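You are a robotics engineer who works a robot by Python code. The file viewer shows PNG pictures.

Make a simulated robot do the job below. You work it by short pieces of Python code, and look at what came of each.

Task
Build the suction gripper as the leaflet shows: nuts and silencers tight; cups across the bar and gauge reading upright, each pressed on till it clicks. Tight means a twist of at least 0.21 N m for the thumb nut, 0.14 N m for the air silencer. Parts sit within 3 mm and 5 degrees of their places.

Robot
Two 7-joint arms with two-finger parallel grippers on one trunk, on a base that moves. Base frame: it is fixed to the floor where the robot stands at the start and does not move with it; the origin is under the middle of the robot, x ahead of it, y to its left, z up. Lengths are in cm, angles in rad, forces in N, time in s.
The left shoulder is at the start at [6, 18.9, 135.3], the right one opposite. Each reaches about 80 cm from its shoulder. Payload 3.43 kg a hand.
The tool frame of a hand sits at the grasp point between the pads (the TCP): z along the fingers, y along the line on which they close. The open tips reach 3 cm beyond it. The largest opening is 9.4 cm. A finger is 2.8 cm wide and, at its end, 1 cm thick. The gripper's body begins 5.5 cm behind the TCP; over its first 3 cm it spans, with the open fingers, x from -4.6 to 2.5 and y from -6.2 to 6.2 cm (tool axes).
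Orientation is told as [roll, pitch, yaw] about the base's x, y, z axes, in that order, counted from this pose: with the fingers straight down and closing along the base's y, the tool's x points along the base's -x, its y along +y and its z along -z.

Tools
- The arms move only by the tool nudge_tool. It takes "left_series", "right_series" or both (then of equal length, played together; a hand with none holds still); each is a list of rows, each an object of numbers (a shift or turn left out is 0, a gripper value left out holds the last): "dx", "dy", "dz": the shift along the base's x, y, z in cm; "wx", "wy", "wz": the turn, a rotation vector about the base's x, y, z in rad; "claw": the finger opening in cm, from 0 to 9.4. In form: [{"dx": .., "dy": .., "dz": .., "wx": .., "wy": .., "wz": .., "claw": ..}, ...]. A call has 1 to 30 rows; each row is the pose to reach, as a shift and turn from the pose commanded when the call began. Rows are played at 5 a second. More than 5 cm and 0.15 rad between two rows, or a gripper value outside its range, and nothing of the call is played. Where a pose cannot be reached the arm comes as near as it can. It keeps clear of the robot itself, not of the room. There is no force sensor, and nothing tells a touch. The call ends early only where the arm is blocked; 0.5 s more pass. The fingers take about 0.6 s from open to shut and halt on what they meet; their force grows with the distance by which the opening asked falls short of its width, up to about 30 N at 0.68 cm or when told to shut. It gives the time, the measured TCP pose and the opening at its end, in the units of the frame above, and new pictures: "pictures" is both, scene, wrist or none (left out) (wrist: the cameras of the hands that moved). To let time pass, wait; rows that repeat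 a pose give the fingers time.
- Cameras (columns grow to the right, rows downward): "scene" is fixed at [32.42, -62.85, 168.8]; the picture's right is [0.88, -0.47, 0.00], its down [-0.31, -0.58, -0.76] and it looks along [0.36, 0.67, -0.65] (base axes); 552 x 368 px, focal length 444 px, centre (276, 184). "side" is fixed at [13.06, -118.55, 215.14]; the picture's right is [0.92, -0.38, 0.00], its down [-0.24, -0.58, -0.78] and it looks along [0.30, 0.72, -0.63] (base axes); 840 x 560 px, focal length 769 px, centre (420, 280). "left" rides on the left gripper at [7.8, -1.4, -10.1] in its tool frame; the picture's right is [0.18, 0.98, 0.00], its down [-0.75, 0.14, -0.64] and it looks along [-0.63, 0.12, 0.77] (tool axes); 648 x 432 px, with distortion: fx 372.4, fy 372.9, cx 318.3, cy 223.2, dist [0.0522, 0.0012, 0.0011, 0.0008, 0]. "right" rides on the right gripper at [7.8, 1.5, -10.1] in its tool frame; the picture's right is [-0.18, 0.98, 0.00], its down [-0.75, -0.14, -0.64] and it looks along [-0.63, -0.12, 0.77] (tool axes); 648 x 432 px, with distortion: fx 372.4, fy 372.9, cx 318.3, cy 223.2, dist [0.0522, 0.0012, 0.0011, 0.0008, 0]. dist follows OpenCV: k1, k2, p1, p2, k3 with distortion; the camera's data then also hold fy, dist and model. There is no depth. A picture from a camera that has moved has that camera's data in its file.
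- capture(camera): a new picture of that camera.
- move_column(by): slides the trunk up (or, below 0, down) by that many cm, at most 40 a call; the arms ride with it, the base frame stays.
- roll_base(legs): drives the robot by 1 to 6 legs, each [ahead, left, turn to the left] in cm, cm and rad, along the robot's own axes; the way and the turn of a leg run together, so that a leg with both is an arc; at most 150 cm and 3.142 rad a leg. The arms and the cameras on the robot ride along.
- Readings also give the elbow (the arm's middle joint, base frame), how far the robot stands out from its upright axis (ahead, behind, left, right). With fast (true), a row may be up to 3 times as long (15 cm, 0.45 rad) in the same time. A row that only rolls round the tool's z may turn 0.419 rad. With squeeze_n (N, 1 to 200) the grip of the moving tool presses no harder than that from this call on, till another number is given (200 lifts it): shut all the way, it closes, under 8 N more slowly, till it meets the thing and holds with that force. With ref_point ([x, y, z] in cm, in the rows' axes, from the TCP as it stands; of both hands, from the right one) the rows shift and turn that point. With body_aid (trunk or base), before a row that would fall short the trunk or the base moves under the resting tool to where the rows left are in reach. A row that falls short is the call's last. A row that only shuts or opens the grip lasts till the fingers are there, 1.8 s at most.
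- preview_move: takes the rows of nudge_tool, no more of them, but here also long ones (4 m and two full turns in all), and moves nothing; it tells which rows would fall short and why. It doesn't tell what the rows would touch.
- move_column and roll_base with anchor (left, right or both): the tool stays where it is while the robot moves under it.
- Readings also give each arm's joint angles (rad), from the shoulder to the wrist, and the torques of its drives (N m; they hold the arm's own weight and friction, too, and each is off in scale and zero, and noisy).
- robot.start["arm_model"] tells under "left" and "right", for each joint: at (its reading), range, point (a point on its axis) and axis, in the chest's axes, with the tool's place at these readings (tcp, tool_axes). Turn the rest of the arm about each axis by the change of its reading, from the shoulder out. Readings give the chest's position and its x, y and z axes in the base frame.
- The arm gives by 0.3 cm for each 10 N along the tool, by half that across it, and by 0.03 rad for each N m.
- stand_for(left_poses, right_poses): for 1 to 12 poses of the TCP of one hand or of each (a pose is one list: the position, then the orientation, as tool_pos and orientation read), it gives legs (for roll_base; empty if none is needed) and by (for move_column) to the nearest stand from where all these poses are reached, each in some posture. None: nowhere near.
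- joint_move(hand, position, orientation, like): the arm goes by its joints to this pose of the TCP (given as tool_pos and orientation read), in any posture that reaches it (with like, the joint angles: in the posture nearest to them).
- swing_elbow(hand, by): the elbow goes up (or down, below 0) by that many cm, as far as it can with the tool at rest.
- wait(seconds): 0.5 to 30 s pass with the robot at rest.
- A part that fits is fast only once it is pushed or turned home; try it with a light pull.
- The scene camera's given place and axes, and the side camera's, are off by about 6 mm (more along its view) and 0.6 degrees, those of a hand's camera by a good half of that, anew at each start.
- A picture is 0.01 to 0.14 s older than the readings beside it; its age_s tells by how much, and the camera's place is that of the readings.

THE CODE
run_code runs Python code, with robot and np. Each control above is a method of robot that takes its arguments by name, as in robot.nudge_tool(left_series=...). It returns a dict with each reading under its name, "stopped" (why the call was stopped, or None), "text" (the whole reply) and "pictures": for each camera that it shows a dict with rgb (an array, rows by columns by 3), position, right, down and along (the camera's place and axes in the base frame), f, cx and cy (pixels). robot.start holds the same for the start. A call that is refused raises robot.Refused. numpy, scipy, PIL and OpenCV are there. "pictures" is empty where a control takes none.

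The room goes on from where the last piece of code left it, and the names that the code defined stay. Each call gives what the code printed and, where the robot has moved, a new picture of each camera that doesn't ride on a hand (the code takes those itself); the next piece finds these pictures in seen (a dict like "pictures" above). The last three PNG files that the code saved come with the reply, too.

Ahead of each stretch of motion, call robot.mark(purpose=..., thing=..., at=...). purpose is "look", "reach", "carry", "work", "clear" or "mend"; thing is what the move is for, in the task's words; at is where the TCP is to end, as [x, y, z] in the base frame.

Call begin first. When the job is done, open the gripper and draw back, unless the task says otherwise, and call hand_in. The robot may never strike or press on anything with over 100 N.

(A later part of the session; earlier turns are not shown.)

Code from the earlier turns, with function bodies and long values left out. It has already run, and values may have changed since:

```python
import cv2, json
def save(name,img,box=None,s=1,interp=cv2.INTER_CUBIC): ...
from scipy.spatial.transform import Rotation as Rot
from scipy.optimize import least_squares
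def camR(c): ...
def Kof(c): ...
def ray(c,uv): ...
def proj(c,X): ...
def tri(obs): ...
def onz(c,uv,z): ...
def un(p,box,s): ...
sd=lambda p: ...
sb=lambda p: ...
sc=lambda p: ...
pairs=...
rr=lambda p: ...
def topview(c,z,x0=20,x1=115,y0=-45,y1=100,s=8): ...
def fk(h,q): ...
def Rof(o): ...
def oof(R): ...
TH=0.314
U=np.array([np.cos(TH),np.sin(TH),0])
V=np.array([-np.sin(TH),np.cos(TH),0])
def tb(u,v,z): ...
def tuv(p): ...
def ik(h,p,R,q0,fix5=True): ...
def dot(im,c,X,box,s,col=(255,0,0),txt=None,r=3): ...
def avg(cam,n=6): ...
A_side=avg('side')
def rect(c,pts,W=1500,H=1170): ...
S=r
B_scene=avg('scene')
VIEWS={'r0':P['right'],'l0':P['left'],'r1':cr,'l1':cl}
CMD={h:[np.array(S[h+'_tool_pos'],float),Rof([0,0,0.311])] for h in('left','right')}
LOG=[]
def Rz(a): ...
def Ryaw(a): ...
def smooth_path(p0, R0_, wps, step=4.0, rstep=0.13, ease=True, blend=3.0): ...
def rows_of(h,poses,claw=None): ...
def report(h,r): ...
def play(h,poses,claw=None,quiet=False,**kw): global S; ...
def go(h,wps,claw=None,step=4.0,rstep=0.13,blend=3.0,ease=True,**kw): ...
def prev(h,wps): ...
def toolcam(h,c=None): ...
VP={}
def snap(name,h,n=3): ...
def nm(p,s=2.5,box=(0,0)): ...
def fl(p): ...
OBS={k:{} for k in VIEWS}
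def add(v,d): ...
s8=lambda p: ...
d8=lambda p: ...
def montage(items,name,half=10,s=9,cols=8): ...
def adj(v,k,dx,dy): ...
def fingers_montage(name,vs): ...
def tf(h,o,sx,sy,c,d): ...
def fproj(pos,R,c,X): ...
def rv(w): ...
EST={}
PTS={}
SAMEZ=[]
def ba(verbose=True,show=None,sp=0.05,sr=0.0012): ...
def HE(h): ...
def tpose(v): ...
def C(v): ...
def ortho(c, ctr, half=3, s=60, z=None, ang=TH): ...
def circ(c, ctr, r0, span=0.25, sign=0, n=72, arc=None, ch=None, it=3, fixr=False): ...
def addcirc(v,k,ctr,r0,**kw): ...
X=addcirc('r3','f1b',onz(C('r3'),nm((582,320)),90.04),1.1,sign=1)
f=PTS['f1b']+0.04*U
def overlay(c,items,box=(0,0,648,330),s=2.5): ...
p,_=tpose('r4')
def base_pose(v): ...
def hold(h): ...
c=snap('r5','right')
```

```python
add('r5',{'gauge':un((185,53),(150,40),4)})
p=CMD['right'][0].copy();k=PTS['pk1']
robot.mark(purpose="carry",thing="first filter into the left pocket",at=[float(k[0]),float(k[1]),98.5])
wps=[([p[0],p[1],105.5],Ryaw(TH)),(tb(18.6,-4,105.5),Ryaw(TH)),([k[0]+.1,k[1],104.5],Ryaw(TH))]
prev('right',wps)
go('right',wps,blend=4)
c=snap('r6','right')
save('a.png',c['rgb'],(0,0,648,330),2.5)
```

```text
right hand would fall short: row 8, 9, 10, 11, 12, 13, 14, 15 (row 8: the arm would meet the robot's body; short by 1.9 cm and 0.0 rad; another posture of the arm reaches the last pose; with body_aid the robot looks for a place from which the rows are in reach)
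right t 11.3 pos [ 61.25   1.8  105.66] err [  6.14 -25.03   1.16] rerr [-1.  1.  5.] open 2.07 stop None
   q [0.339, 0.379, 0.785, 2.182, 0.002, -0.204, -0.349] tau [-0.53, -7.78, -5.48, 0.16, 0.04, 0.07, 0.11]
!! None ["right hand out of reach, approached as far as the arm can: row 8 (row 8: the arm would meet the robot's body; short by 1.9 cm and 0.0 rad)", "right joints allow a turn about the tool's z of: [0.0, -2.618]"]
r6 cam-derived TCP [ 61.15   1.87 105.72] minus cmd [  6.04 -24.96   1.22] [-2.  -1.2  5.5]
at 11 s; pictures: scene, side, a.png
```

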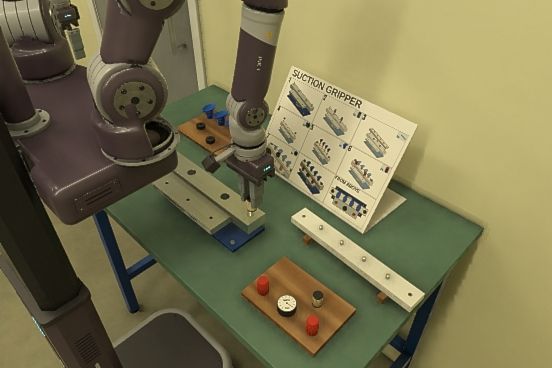

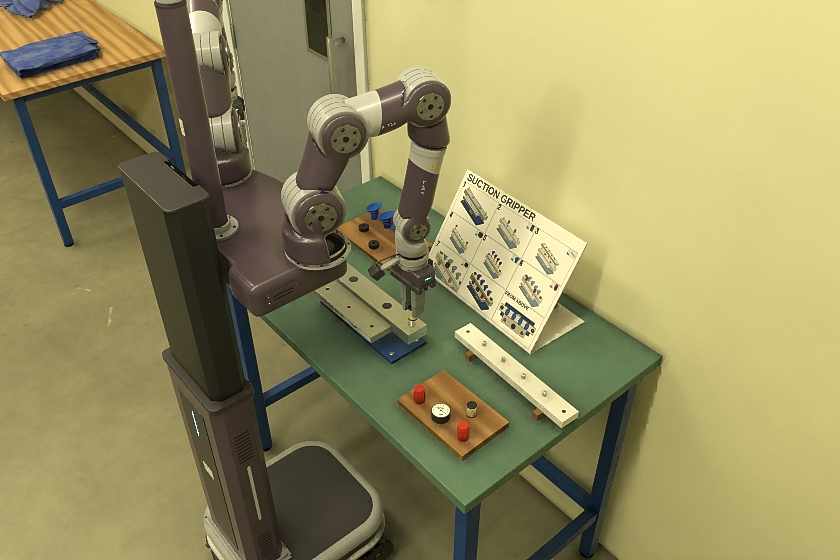

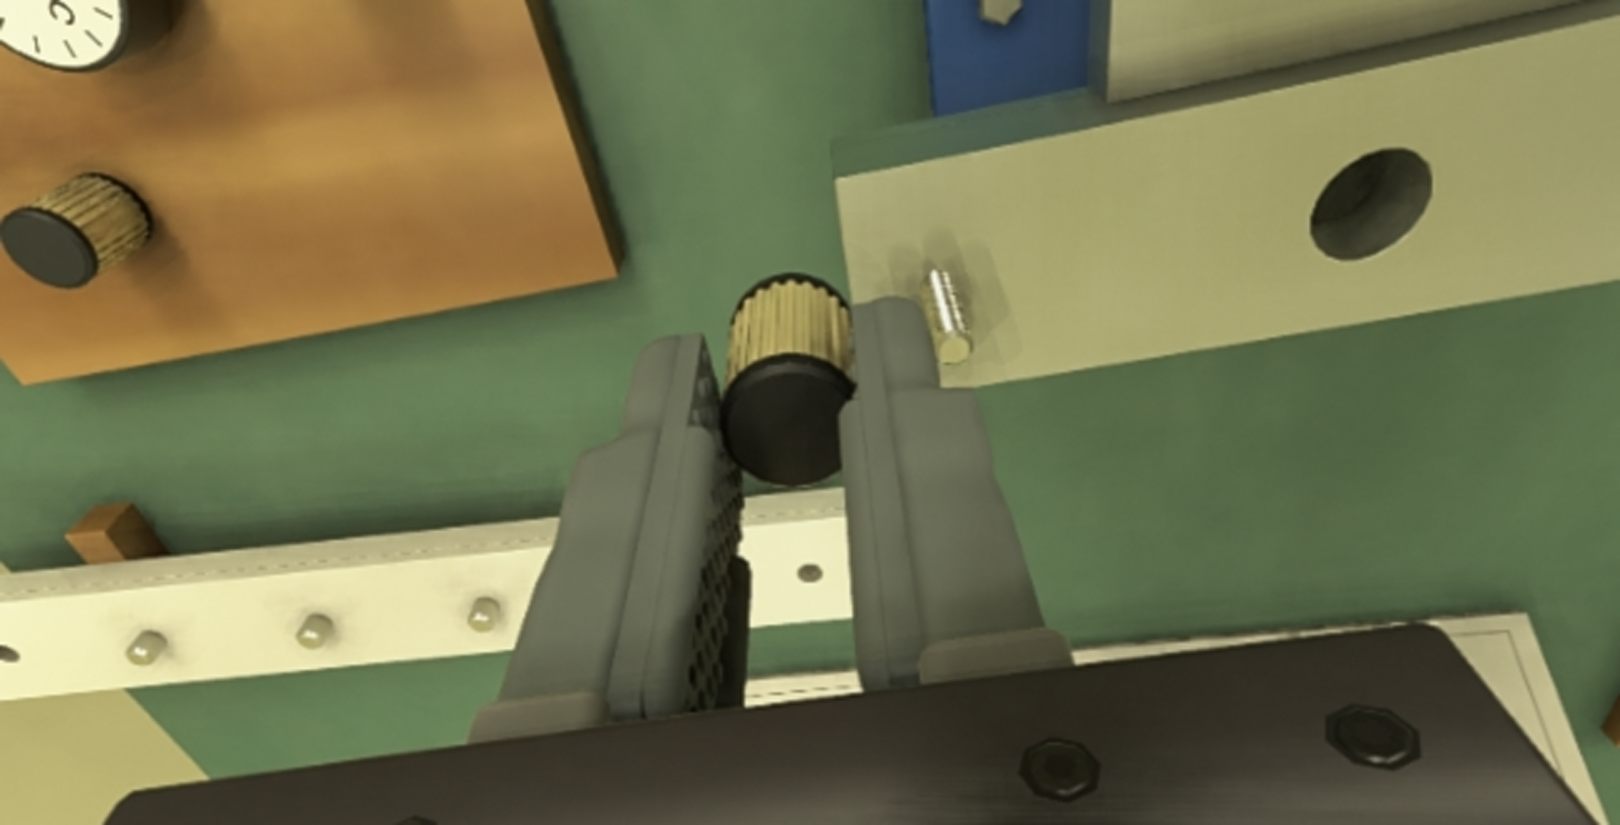

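```python
VP['r6']['cmd']=None
CMD['right']=list(base_pose('r6'))
add('r6',{'trR_fl':nm((616,277)),'trR_fr':nm((22,384)),'bodyR_n':nm((836,179)),'stud2top':nm((953,348)),'barh1':nm((810,573))})
addcirc('r6','pk2',onz(C('r6'),nm((1371,204)),95.1),1.15,sign=1)
addcirc('r6','f2',PTS['f2'],1.1,sign=1)
ba(show=['pk1','pk2','stud2top','barh1','barh2','ps1','pg','ps2'],sp=0.07,sr=0.002)
def okpath(h,wps):
    t=robot.preview_move(**{h+'_series':rows_of(h,wps)})['text'];return ('fall short' not in t),t
for z in(99,101,103,105,107):
    out=[]
    for v in(-15,-6,1,7,10):
        m=None
        for u in np.arange(26,8,-1.):
            ok,t=okpath('right',[(tb(28,-18,z),Ryaw(TH)),(tb(28,v,z),Ryaw(TH)),(tb(u,v,z),Ryaw(TH))])
            if not ok: break
            m=u
        out.append(m)
    print(z,out)
print(t)
for k,z in(('nut1',87.6),('nut2',87.6),('cup1',90.5),('cup4',90.5)): print(k,tuv(onz(C('scene'),pairs[k][1],z)))
```

```text
r6 pk2 [59.32 14.13 95.1 ] 1.173 0.006
r6 f2 [ 66.57 -18.11  90.04] 1.159 0.029
side [-0.07  0.55 -0.19] [ 3.48 -2.2   1.11] sd [0.45 0.41 0.5 ]
scene [ 0.18 -0.11  0.11] [-4.17 -3.11  7.4 ] sd [0.3  0.26 0.31]
right [-0.39  0.02 -0.08] [-2.31  6.3   4.28] sd [0.06 0.03 0.1 ]
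left [-0.3  -0.14  0.22] [-1.37 -3.68 -1.01] sd [0.06 0.03 0.1 ]
geo [ 1.38  3.    0.12  2.44 -6.51  2.19  3.99]
barh1 [76.32  4.42 88.92] uv [ 31.87 -20.74] sd [0.11 0.07 0.14]
barh2 [ 84.49 -26.58  88.92] uv [ 30.07 -52.74] sd [0.13 0.08 0.14]
stud2top [62.06  5.29 98.28] uv [ 18.58 -15.51] sd [0.08 0.07 0.14]
pk1 [55.1  26.96 94.97] uv [18.65  7.25] sd [0.11 0.16 0.15]
pk2 [59.26 14.23 94.97] uv [18.68 -6.14] sd [0.08 0.11 0.15]
ps1 [48.35 27.37 93.6 ] uv [12.36  9.73] sd [0.23 0.99 0.83]
pg [51.09 18.79 93.6 ] uv [12.31  0.72] sd [0.25 0.91 0.83]
ps2 [53.87 10.22 93.6 ] uv [12.31 -8.28] sd [0.27 0.83 0.83]
99 [np.float64(12.0), np.float64(12.0), np.float64(12.0), np.float64(12.0), np.float64(12.0)]
101 [np.float64(12.0), np.float64(12.0), np.float64(12.0), np.float64(12.0), np.float64(12.0)]
103 [np.float64(12.0), np.float64(12.0), np.float64(12.0), np.float64(12.0), np.float64(12.0)]
105 [np.float64(18.0), np.float64(19.0), np.float64(18.0), np.float64(18.0), np.float64(19.0)]
107 [np.float64(19.0), np.float64(19.0), np.float64(19.0), np.float64(19.0), np.float64(19.0)]
right hand would fall short: row 3 (row 3: the arm would meet the robot's body; short by 0.8 cm and 0.0 rad; the last pose is in reach with the trunk moved by 5.0 cm; with body_aid the robot looks for a place from which the rows are in reach)
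nut1 [40.93 32.82 87.6 ]
nut2 [38.07 24.31 87.6 ]
cup1 [46.89 35.37 90.5 ]
cup4 [46.77 17.38 90.5 ]
at 11 s; pictures: scene, side
```

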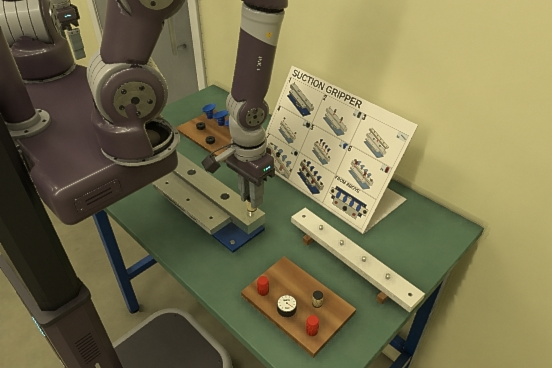

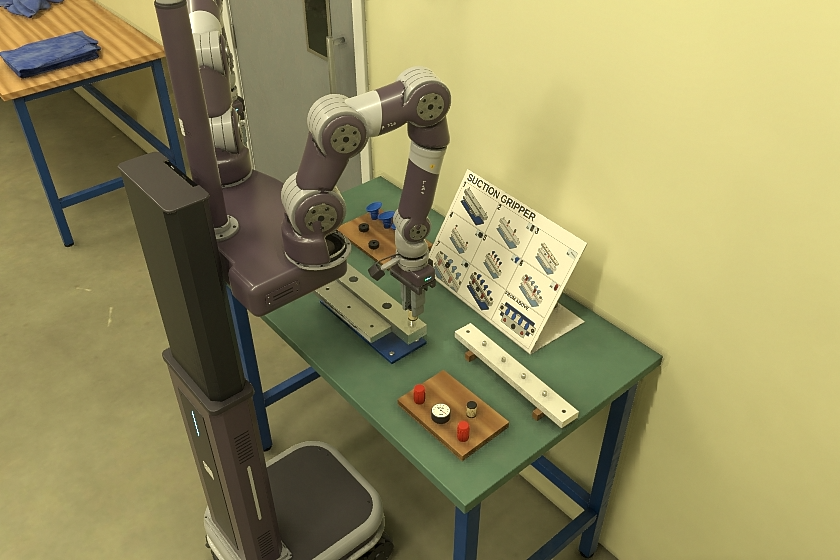

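```python
def play(h,poses,claw=None,quiet=False,check=True,**kw):
    global S
    rows=rows_of(h,poses,claw)
    if check:
        t=robot.preview_move(**{h+'_series':rows})['text']
        if 'fall short' in t: raise RuntimeError(t)
    r=robot.nudge_tool(**{h+'_series':rows},**kw)
    CMD[h]=[np.array(poses[-1][0],float),poses[-1][1]];S=r
    LOG.append((h,CMD[h][0].copy(),CMD[h][1].copy(),{k:v for k,v in r.items() if k!='pictures'}))
    if not quiet: report(h,r)
    extra=[l for l in r['text'].split('\n') if not any(l.startswith(k) for k in('clock','left_','right_','trunk','robot x','stands','chest')) and 'joints allow' not in l]
    if extra or r['stopped']:
        print('!!',r['stopped'],extra)
        if r['stopped'] or any('out of reach' in l for l in extra): raise RuntimeError('stopped')
    return r
k=PTS['pk1']
go('right',[(tb(21,-14,105),Ryaw(TH)),(tb(20.5,-4,102.8),Ryaw(TH)),([k[0]+.12,k[1]+.04,102.5],Ryaw(TH))],blend=3)
c=snap('r7','right')
save('a.png',c['rgb'],(0,0,648,330),2.5)
```

```text
Traceback (most recent call last):
  File "code23", line 18, in <module>
    go('right',[(tb(21,-14,105),Ryaw(TH)),(tb(20.5,-4,102.8),Ryaw(TH)),([k[0]+.12,k[1]+.04,102.5],Ryaw(TH))],blend=3)
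    ~~^^^^^^^^^^^^^^^^^^^^^^^^^^^^^^^^^^^^^^^^^^^^^^^^^^^^^^^^^^^^^^^^^^^^^^^^^^^^^^^^^^^^^^^^^^^^^^^^^^^^^^^^^^^^^^^
  File "code12", line 49, in go
    return play(h,smooth_path(*CMD[h],wps,step,rstep,ease,blend),claw,**kw)
  File "code23", line 7, in play
    if 'fall short' in t: raise RuntimeError(t)
                          ^^^^^^^^^^^^^^^^^^^^^
RuntimeError: right hand would fall short: row 1, 2, 3, 4, 5, 6, 7, 8, 9 (row 1: the arm would meet the robot's body; short by 1.8 cm and 0.0 rad; another posture of the arm reaches the last pose; with body_aid the robot looks for a place from which the rows are in reach)
at 11 s; pictures: scene, side
```

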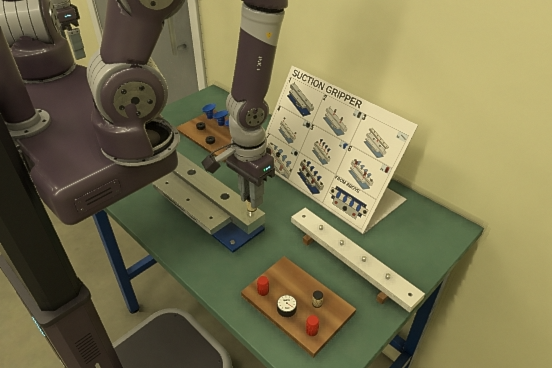

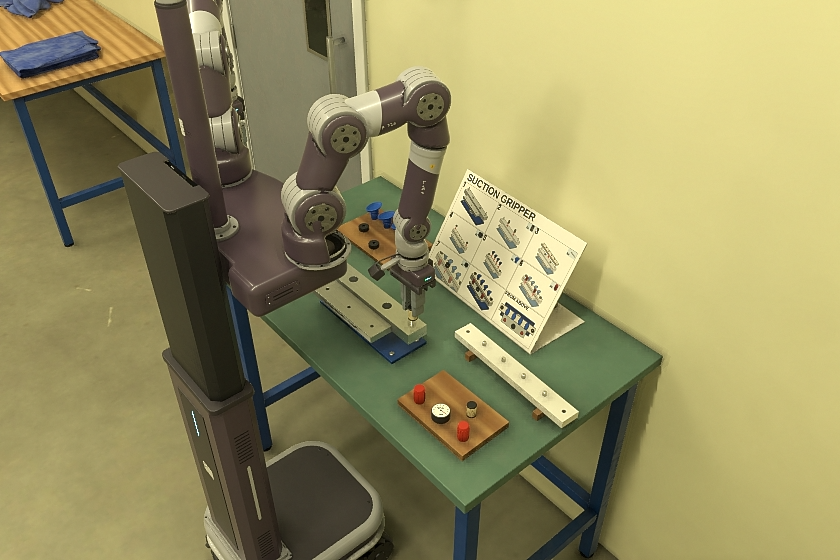

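```python
print(tuv(CMD['right'][0]))
go('right',[(tb(21,-17.5,104.6),Ryaw(TH)),(tb(21,-8,102.8),Ryaw(TH)),([k[0]+.12,k[1]+.04,102.5],Ryaw(TH))],blend=2.5)
c=snap('r7','right')
save('a.png',c['rgb'],(0,0,648,330),2.5)
```

```text
[ 16.7  -18.53 105.69]
Traceback (most recent call last):
  File "code24", line 3, in <module>
    go('right',[(tb(21,-17.5,104.6),Ryaw(TH)),(tb(21,-8,102.8),Ryaw(TH)),([k[0]+.12,k[1]+.04,102.5],Ryaw(TH))],blend=2.5)
    ~~^^^^^^^^^^^^^^^^^^^^^^^^^^^^^^^^^^^^^^^^^^^^^^^^^^^^^^^^^^^^^^^^^^^^^^^^^^^^^^^^^^^^^^^^^^^^^^^^^^^^^^^^^^^^^^^^^^^
  File "code12", line 49, in go
    return play(h,smooth_path(*CMD[h],wps,step,rstep,ease,blend),claw,**kw)
  File "code23", line 7, in play
    if 'fall short' in t: raise RuntimeError(t)
                          ^^^^^^^^^^^^^^^^^^^^^
RuntimeError: right hand would fall short: row 1, 2, 3, 4, 5, 6, 7, 8, 9 (row 1: the arm would meet the robot's body; short by 1.9 cm and 0.0 rad; another posture of the arm reaches the last pose; with body_aid the robot looks for a place from which the rows are in reach)
at 11 s; pictures: scene, side
```

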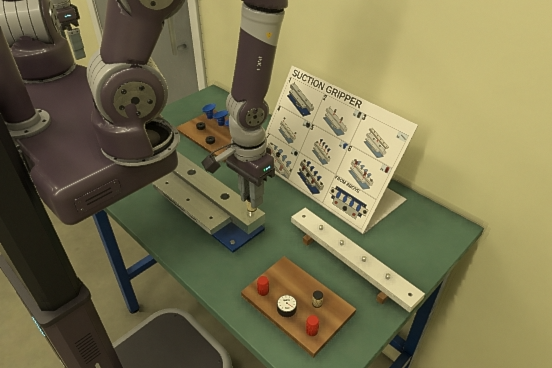

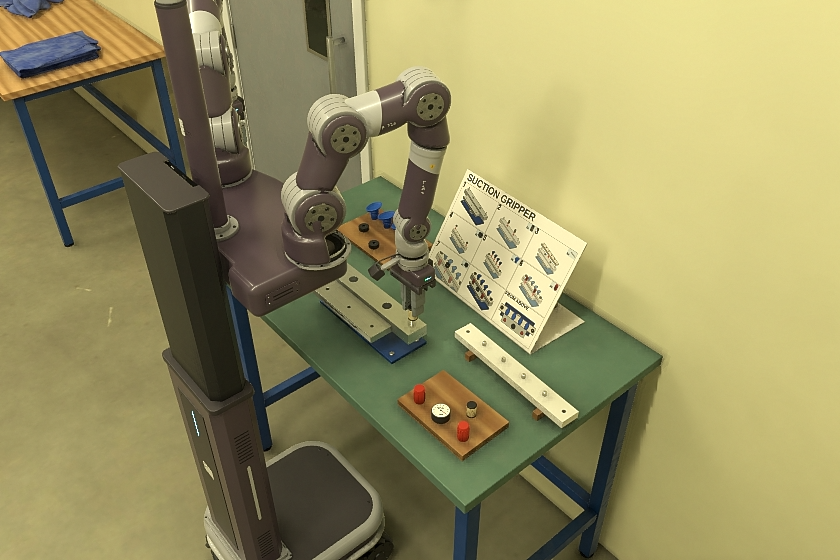

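```python
p=CMD['right'][0];R=CMD['right'][1]
for d in [(0,0,0),(1,0,0),(2,0,0),(3,0,0),(4,0,0),(4.9,0,0),(0,-1,0),(0,-2,0),(0,0,-1),(0,0,-2),(2,0,-1),(3,0,-1.5),(4,0,-1.5),(4,1,-1.5)]:
    print(d,okpath('right',[(p+d[0]*U+d[1]*V+np.array([0,0,d[2]]),R)])[1][:150])
```

```text
(0, 0, 0) every row is in reach
(1, 0, 0) every row is in reach
(2, 0, 0) every row is in reach
(3, 0, 0) every row is in reach
(4, 0, 0) every row is in reach
(4.9, 0, 0) every row is in reach
(0, -1, 0) every row is in reach
(0, -2, 0) every row is in reach
(0, 0, -1) every row is in reach
(0, 0, -2) every row is in reach
(2, 0, -1) every row is in reach
(3, 0, -1.5) every row is in reach
(4, 0, -1.5) every row is in reach
(4, 1, -1.5) right hand would fall short: row 1 (row 1: the arm would meet the robot's body; short by 4.4 cm and 0.0 rad; another posture of the arm reaches the la
at 11 s; pictures: scene, side
```

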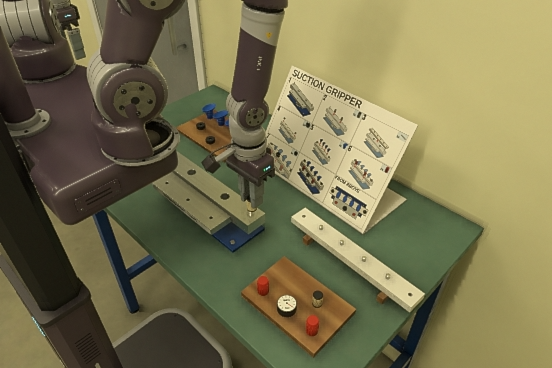

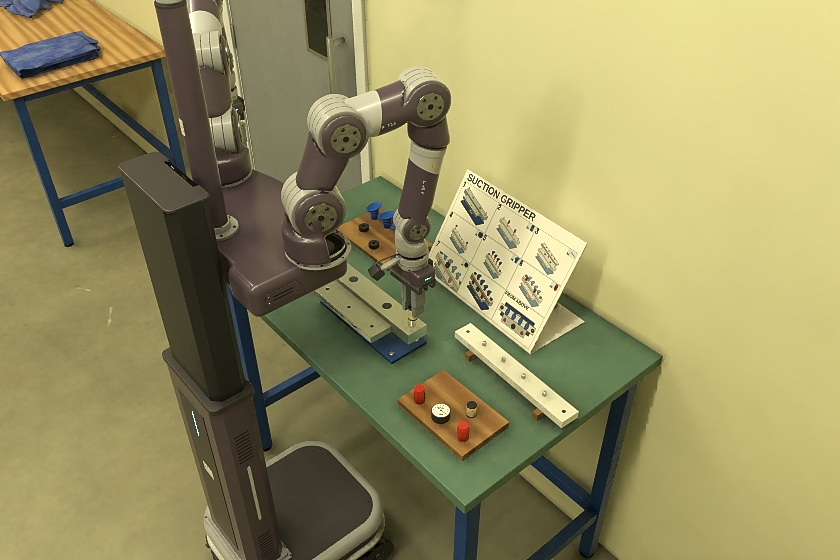

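```python
p1=p+2.2*U+np.array([0,0,-.6])
poses=[(p1,R)]+smooth_path(p1,R,[(tb(21,-16.5,104.4),Ryaw(TH)),(tb(21,-8,102.8),Ryaw(TH)),([k[0]+.12,k[1]+.04,102.5],Ryaw(TH))],blend=2.5)
play('right',poses)
c=snap('r7','right')
save('a.png',c['rgb'],(0,0,648,330),2.5)
```

```text
right t 13.8 pos [ 54.89  27.   102.26] err [-0.33  0.   -0.24] rerr [ 2. -2. -5.] open 2.07 stop None
   q [-0.754, 0.628, 0.634, 1.918, -0.01, -0.04, 0.766] tau [-0.04, -11.19, -6.06, -0.02, 0.04, -0.03, 0.07]
r7 cam-derived TCP [ 55.    27.11 102.2 ] minus cmd [-0.22  0.11 -0.3 ] [ 1.6 -0.8 -4.5]
at 14 s; pictures: scene, side, a.png
```

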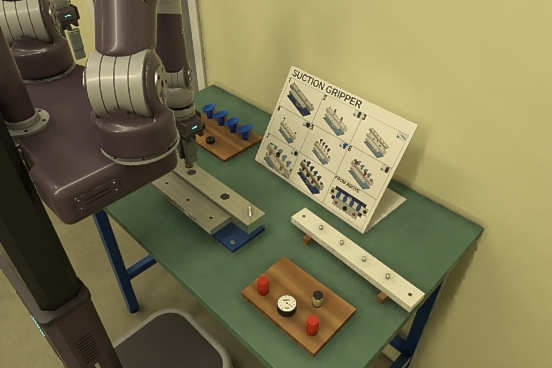

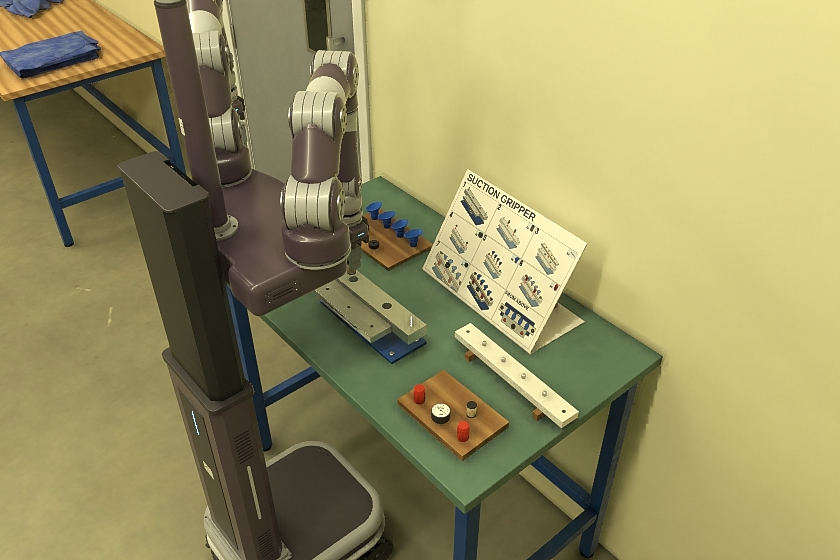

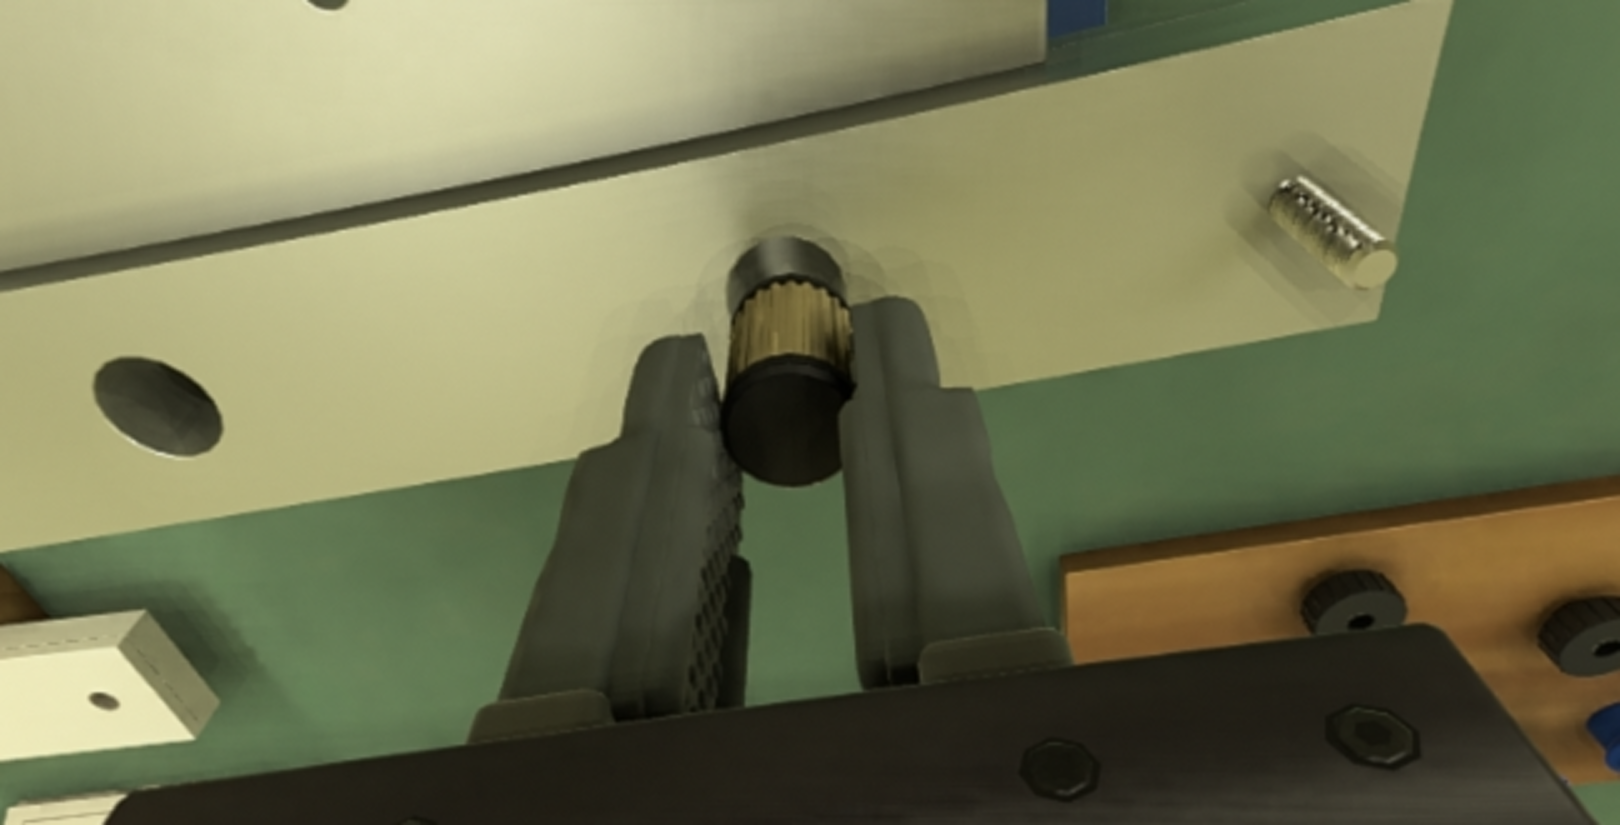

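```python
VP['r7']['cmd']=None
add('r7',{'barh1':nm((104,701)),'barL_n':nm((118,646)),'barL_f':nm((194,739)),'stud1top':nm((1375,268)),'nut2':nm((1360,620)),'trL_nr':nm((1066,572)),'bodyL_f':nm((1377,319))})
add('scene0',{'bodyL_f':sb((150,360)),'nut2':sb((362,291)),'trL_nr':sb((450,420))});add('side',{'nut2':sd((255,252)),'trL_nr':sd((314,352))})
SAMEZ[4].append('bodyL_f');SAMEZ.append(['stud1top','stud2top'])
PTS['stud1top']=onz(C('r7'),OBS['r7']['stud1top'],98.28)
addcirc('r7','pk2',onz(C('r7'),nm((158,406)),94.97),1.17,sign=1)
addcirc('r7','pk1',onz(C('r7'),nm((785,290)),94.97),1.17,sign=1,arc=(TH+np.pi-1.2,TH+np.pi+1.2),fixr=True)
ba(show=['pk1','pk2','stud2top','stud1top','nut2','trL_nr','bodyL_f'],sp=0.07,sr=0.002)
p6,R6=tpose('r6')
Xb,rb,e=circ(C('r6'),p6+R6@np.array([.15,0,5.15]),1.1,sign=1,arc=(TH+np.pi-1.2,TH+np.pi+1.2));print(R6.T@(Xb-p6),rb,e)
Xb,rb,e=circ(C('r6'),p6+R6@np.array([.15,0,5.15]),1.1,sign=1,arc=(TH+np.pi-1.2,TH+np.pi+1.2),fixr=True);fb=R6.T@(Xb-p6);print(fb,rb,e)
Xt,rb,e=circ(C('r6'),p6+R6@np.array([.15,0,2.0]),1.1,sign=1,arc=(TH-1.2,TH+.9),fixr=True);print(R6.T@(Xt-p6),rb,e)
p7,R7=tpose('r7');print('pose',p7,'bottom',p7+R7@fb,'pocket',PTS['pk1'],onz(C('r7'),OBS['r7']['pk1'],PTS['pk1'][2]))
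save('a.png',overlay(C('r7'),[(PTS['pk1'],1.17,(255,0,255)),(p7+R7@fb,1.1,(0,255,255))],(260,70,370,210),8))
```

```text
r7 pk2 [59.25 14.18 94.97] 1.181 0.011
r7 pk1 [55.13 26.94 94.97] 1.17 0.011
side [-0.12  0.51 -0.13] [ 3.64 -1.87  0.48] sd [0.42 0.32 0.45]
scene [ 0.34 -0.18  0.2 ] [-3.79 -1.23  7.94] sd [0.28 0.2  0.28]
right [-0.39  0.02 -0.08] [-2.43  6.37  4.11] sd [0.06 0.03 0.1 ]
left [-0.31 -0.14  0.22] [-1.29 -3.6  -0.93] sd [0.06 0.03 0.09]
geo [ 1.38  3.    0.12  2.45 -6.51  2.19  3.99]
stud2top [62.05  5.28 98.3 ] uv [ 18.57 -15.51] sd [0.07 0.06 0.13]
pk1 [55.11 26.94 95.01] uv [18.66  7.23] sd [0.08 0.07 0.11]
pk2 [59.25 14.21 95.  ] uv [18.66 -6.15] sd [0.07 0.05 0.11]
nut2 [68.17 49.02 87.72] uv [37.9 24.2] sd [0.18 0.24 0.24]
trL_nr [68.79 38.99 85.8 ] uv [35.38 14.47] sd [0.14 0.13 0.19]
bodyL_f [54.32 38.54 95.  ] uv [21.48 18.51] sd [0.09 0.1  0.11]
stud1top [52.23 35.74 98.3 ] uv [18.63 16.49] sd [0.09 0.1  0.13]
[ 0.08 -0.    5.15] 1.0969513904527544 0.005434158676562717
[ 0.08 -0.    5.15] 1.1 0.005886806622133367
[ 0.11 -0.01  2.  ] 1.1 0.007679505802438813
pose [ 54.95  27.06 102.23] bottom [54.88 27.04 97.08] pocket [55.11 26.94 95.01] [55.12 26.94 95.01]
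at 14 s; pictures: a.png
```

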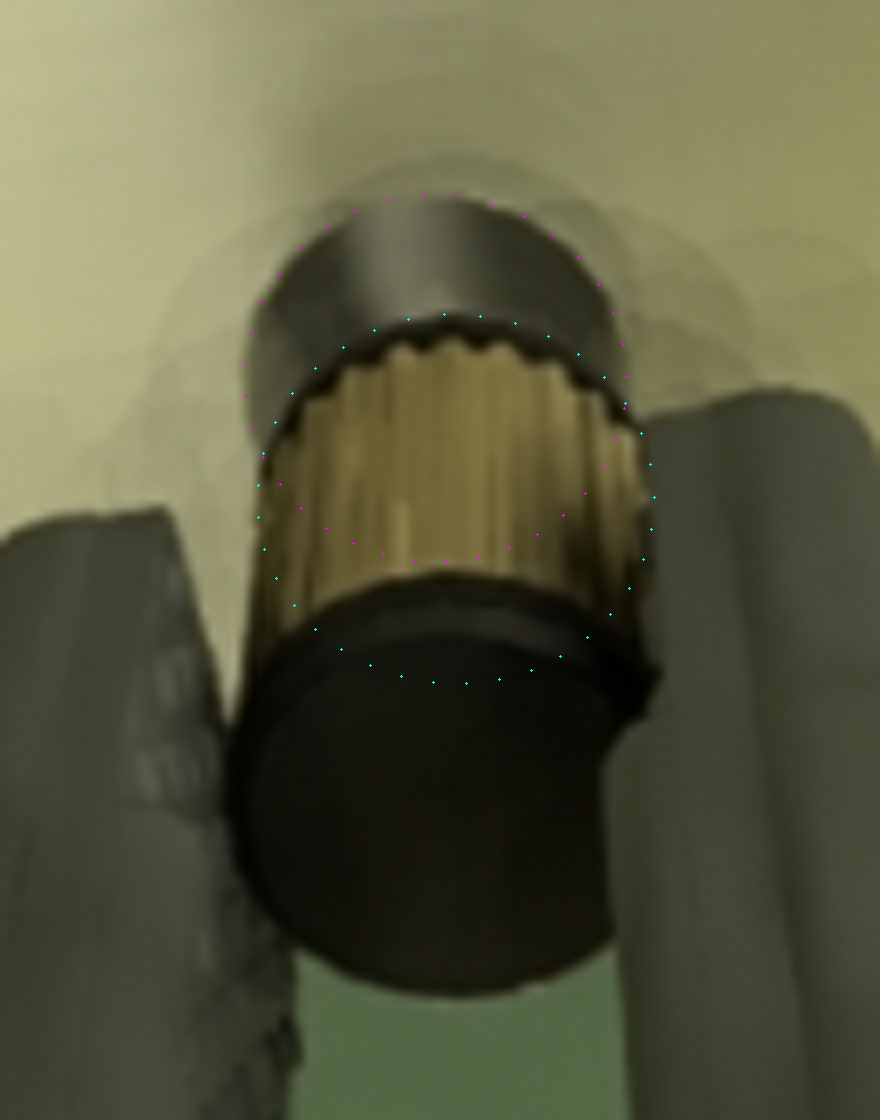

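```python
def rel(h,d,dR=None,n=2,claw=None,**kw):
    p,R=CMD[h];d=np.array(d,float);w=np.zeros(3) if dR is None else np.array(dR,float)
    return play(h,[(p+d*(i+1)/n,rv(w*(i+1)/n)@R) for i in range(n)],claw,**kw)
def locate(v,pts,verbose=True):
    # refine one view's pose from known points (dict name->pixel), with the pose prior
    p0,R0_=base_pose(v);t=HE(VP[v]['h']);tR=camR(t);X=np.array([PTS[k] for k in pts]);u=np.array([OBS[v][k] for k in pts])
    def f(d):
        R=rv(d[3:])@R0_;return np.r_[((fproj(p0+d[:3]+R@t['position'],R@tR,t,X)-u)/.5).ravel(),d[:3]/.1,d[3:]/.002]
    s=least_squares(f,np.zeros(6));EST['v_'+v]=s.x
    if verbose: print(v,'pose',tpose(v)[0],'d',s.x[:3],(s.x[3:]*1000).round(1),'res',(s.fun[:-6]*.5).round(1))
d=PTS['pk1']-(p7+R7@fb);d[2]+=0.35
p,R=CMD['right']
play('right',[(p+d*[1,1,.5],R),(p+d,R)])
c=snap('r8','right');VP['r8']['cmd']=None
addcirc('r8','pk2',PTS['pk2'],1.17,sign=1)
addcirc('r8','pk1',PTS['pk1'],1.175,sign=1,arc=(TH+np.pi-1.2,TH+np.pi+1.2),fixr=True)
locate('r8',['pk1','pk2'])
p8,R8=tpose('r8');print('bottom',p8+R8@fb,'pocket',onz(C('r8'),OBS['r8']['pk1'],PTS['pk1'][2]))
save('a.png',overlay(C('r8'),[(PTS['pk1'],1.17,(255,0,255)),(p8+R8@fb,1.1,(0,255,255))],(260,70,370,210),8))
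```

```text
right t 14.6 pos [ 55.3   26.92 100.62] err [-0.16  0.02 -0.15] rerr [ 2. -2. -5.] open 2.07 stop None
   q [-0.74, 0.684, 0.649, 1.874, -0.014, -0.07, 0.757] tau [0.3, -10.63, -5.69, -0.01, -0.05, -0.09, 0.05]
r8 cam-derived TCP [ 55.36  26.78 100.54] minus cmd [-0.1  -0.12 -0.23] [ 2.6 -1.2 -6.8]
r8 pk2 [59.35 14.12 95.  ] 1.184 0.006
r8 pk1 [55.21 26.91 95.01] 1.175 0.013
r8 pose [ 55.27  26.89 100.52] d [-0.06  0.04 -0.06] [0.2 0.2 0.2] res [-0.  -0.1  0.1  0. ]
bottom [55.2  26.87 95.37] pocket [55.12 26.94 95.01]
at 15 s; pictures: scene, side, a.png
```

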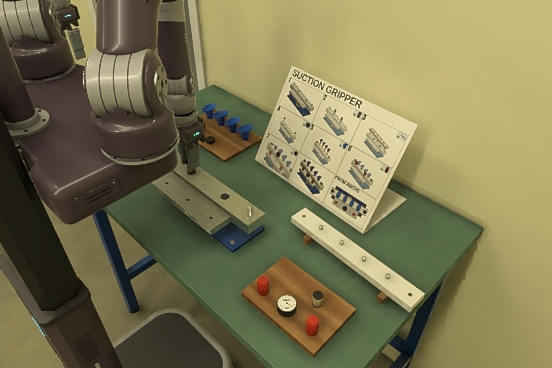

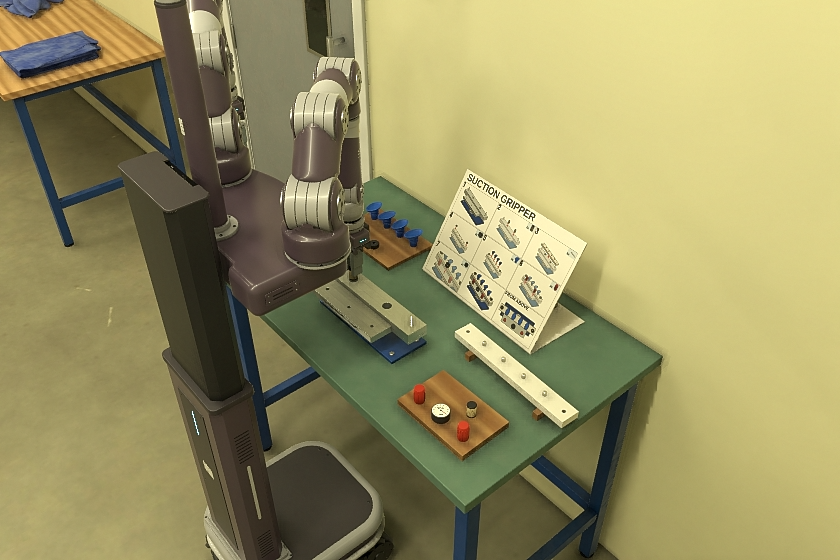

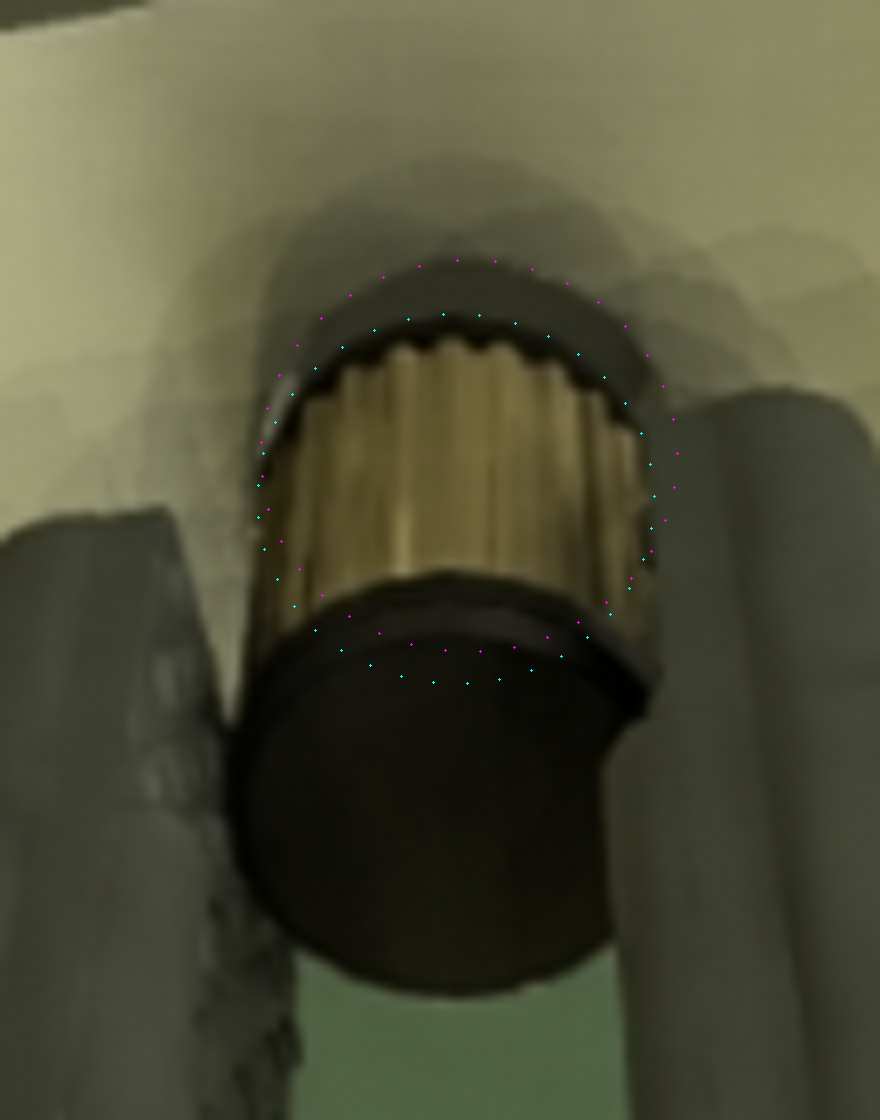

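```python
p,R=CMD['right'];d=np.array([-.07,.06,0])
play('right',[(p+d+[0,0,-.2],R),(p+d+[0,0,-.55],R),(p+d+[0,0,-1.0],R)])
c=snap('r9','right');VP['r9']['cmd']=None
addcirc('r9','pk2',PTS['pk2'],1.17,sign=1)
locate('r9',['pk2'])
p9,R9=tpose('r9');print('bottom',p9+R9@fb)
save('a.png',overlay(C('r9'),[(PTS['pk1'],1.17,(255,0,255)),(p9+R9@fb,1.1,(0,255,255))],(260,70,370,210),8))
```

```text
right t 15.5 pos [55.08 26.94 99.72] err [-0.31 -0.02 -0.05] rerr [ 2. -2. -5.] open 2.07 stop None
   q [-0.744, 0.714, 0.654, 1.85, -0.009, -0.082, 0.752] tau [-0.67, -11.43, -5.65, -0.14, 0.07, 0.0, -0.06]
r9 cam-derived TCP [55.28 26.84 99.6 ] minus cmd [-0.11 -0.12 -0.17] [-0.1 -1.4 -5.2]
r9 pk2 [59.29 14.09 95.  ] 1.189 0.007
r9 pose [55.18 26.96 99.61] d [ 0.    0.07 -0.05] [0.4 0.1 0.1] res [ 0.1 -0. ]
bottom [55.11 26.94 94.46]
at 16 s; pictures: scene, side, a.png
```

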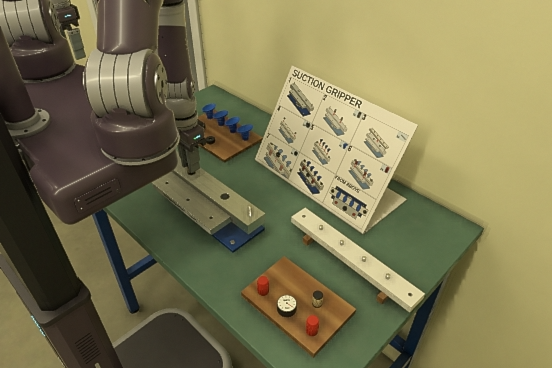

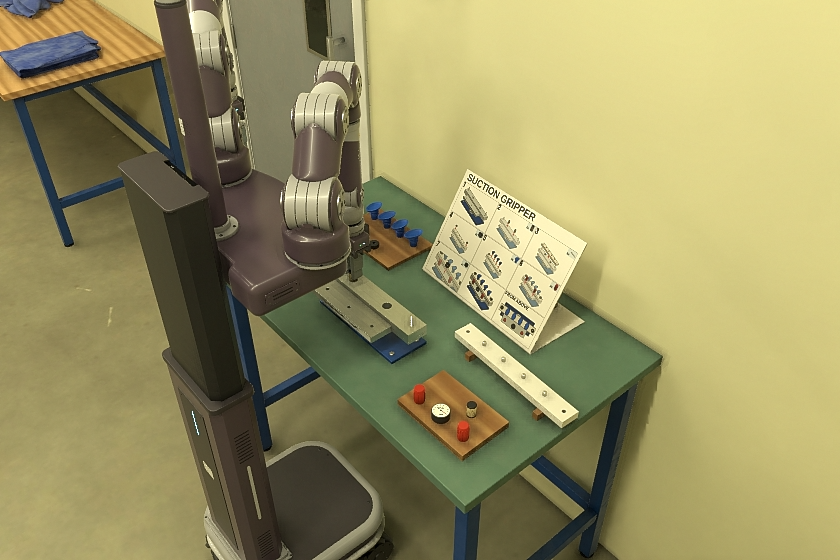

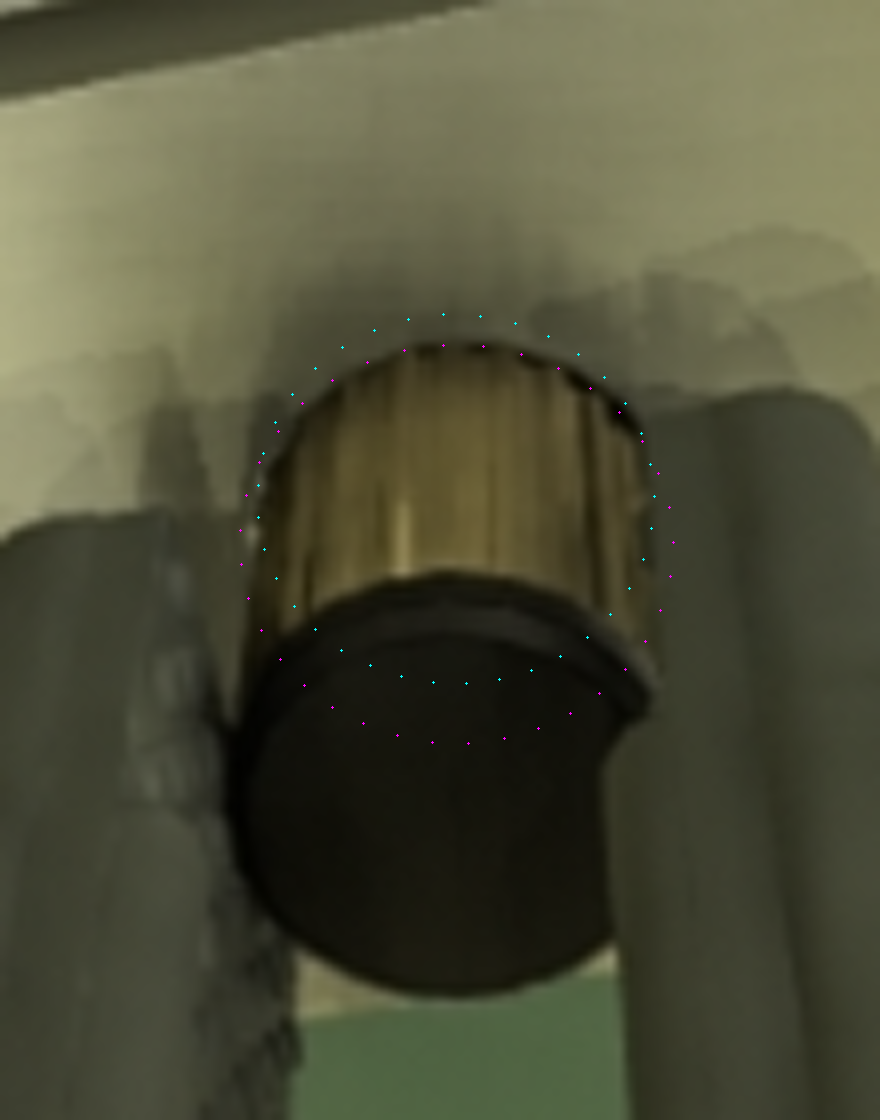

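```python
rel('right',[0,0,-1.3],n=3)
c=snap('r10','right');VP['r10']['cmd']=None
im1=c['rgb'][70:230,240:400]
robot.mark(purpose="clear",thing="first filter",at=[float(x) for x in CMD['right'][0]+[0,0,4]])
play('right',[hold('right')],claw=4.6)
c=snap('r11','right');VP['r11']['cmd']=None
save('a.png',np.hstack([im1,c['rgb'][70:230,240:400]]),s=5)
```

```text
right t 16.9 pos [55.27 26.85 98.35] err [-0.12 -0.11 -0.12] rerr [ 2. -2. -5.] open 2.07 stop None
   q [-0.74, 0.756, 0.665, 1.819, -0.014, -0.101, 0.756] tau [-0.12, -11.06, -5.54, 0.31, 0.04, 0.17, 0.02]
r10 cam-derived TCP [55.17 26.87 98.24] minus cmd [-0.22 -0.09 -0.23] [ 0.9  0.4 -5. ]
right t 17.5 pos [55.27 26.6  98.42] err [-0.12 -0.36 -0.05] rerr [ 1. -1. -5.] open 4.59 stop None
   q [-0.742, 0.754, 0.665, 1.82, -0.012, -0.101, 0.756] tau [-0.14, -11.03, -5.89, -0.21, 0.16, 0.09, 0.01]
r11 cam-derived TCP [55.21 26.75 98.36] minus cmd [-0.18 -0.21 -0.11] [ 1.8 -1.  -4.2]
at 18 s; pictures: scene, side, a.png
```

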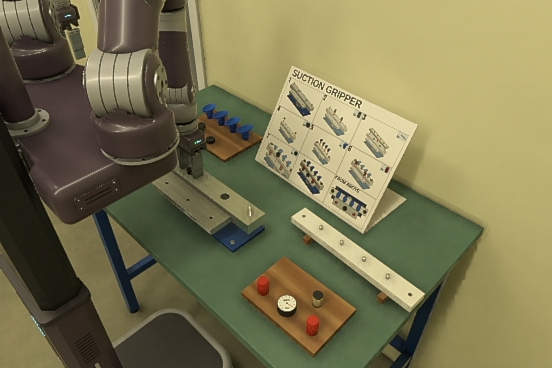

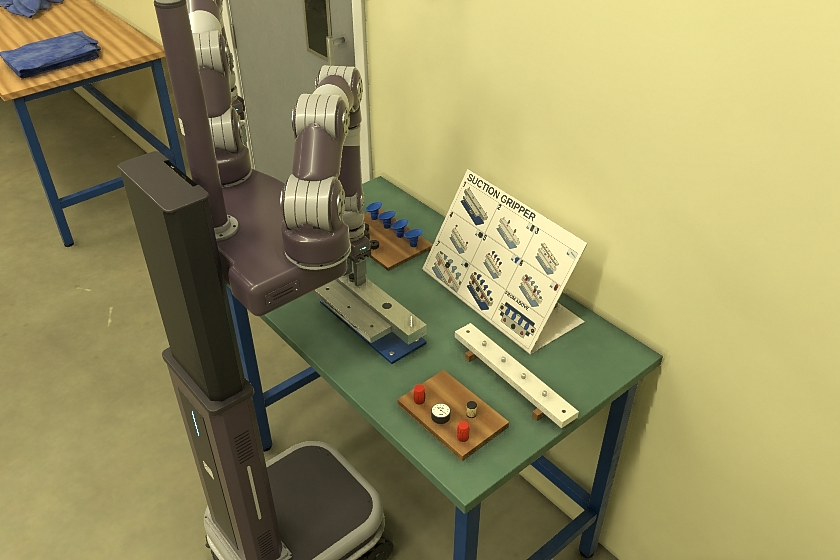

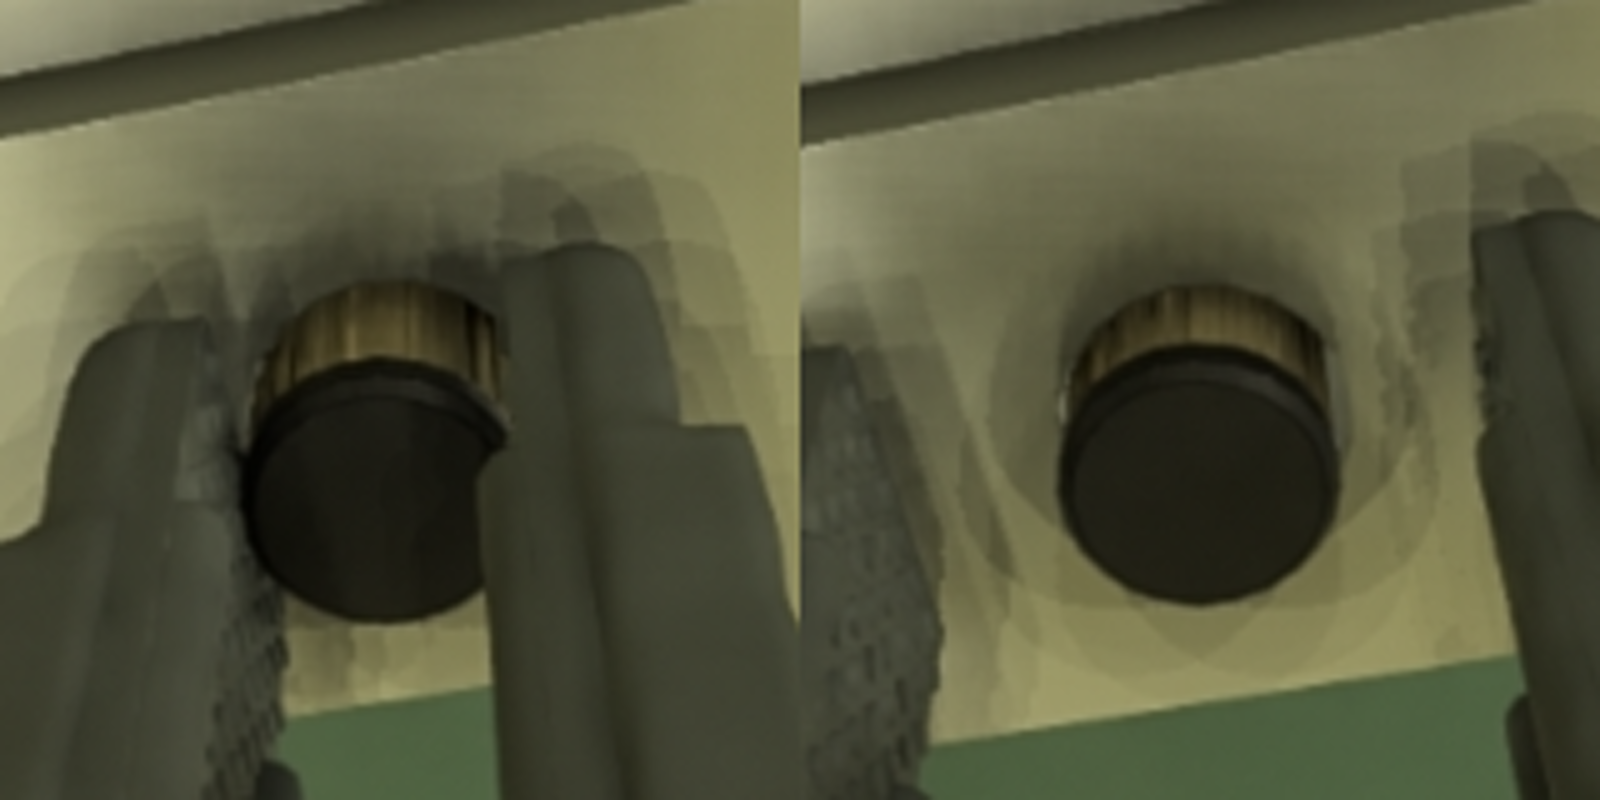

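```python
def gam(im,g=0.6): return (255*(im/255.)**g).astype(np.uint8)
c=dict(C('r6'));c['rgb']=gam(c['rgb'])
k2=PTS['pk2']
save('a.png',np.hstack([overlay(c,[],(515,45,585,115),10),overlay(c,[(k2-[0,0,d],1.175,col) for d,col in((0,(255,0,255)),(2,(255,0,0)),(3,(0,255,255)))],(515,45,585,115),10)]))
addcirc('r11','pk2',PTS['pk2'],1.17,sign=1);locate('r11',['pk2'])
for z in(95.9,96.0,96.1,96.2,96.3): print(circ(C('r11'),[*PTS['pk1'][:2],z],1.1,sign=1,arc=(TH-1.5,TH+1.5)))
save('b.png',A_side['rgb'],(525,235,580,280),16)
```

```text
r11 pk2 [59.35 14.03 95.  ] 1.178 0.007
r11 pose [55.22 26.76 98.3 ] d [-0.02  0.09 -0.09] [0.6 0.2 0.1] res [ 0.1 -0.1]
(array([55.22, 26.87, 95.9 ]), np.float64(1.1026830215856422), 0.005345394019728)
(array([55.16, 26.86, 96.  ]), np.float64(1.0952717260990574), 0.005820047420184049)
(array([55.1 , 26.85, 96.1 ]), np.float64(1.0863967182359495), 0.005886517312542194)
(array([55.05, 26.84, 96.2 ]), np.float64(1.0765098728352664), 0.005192058526752308)
(array([54.99, 26.83, 96.3 ]), np.float64(1.0675665907981855), 0.0054169911430033135)
at 18 s; pictures: a.png, b.png
```

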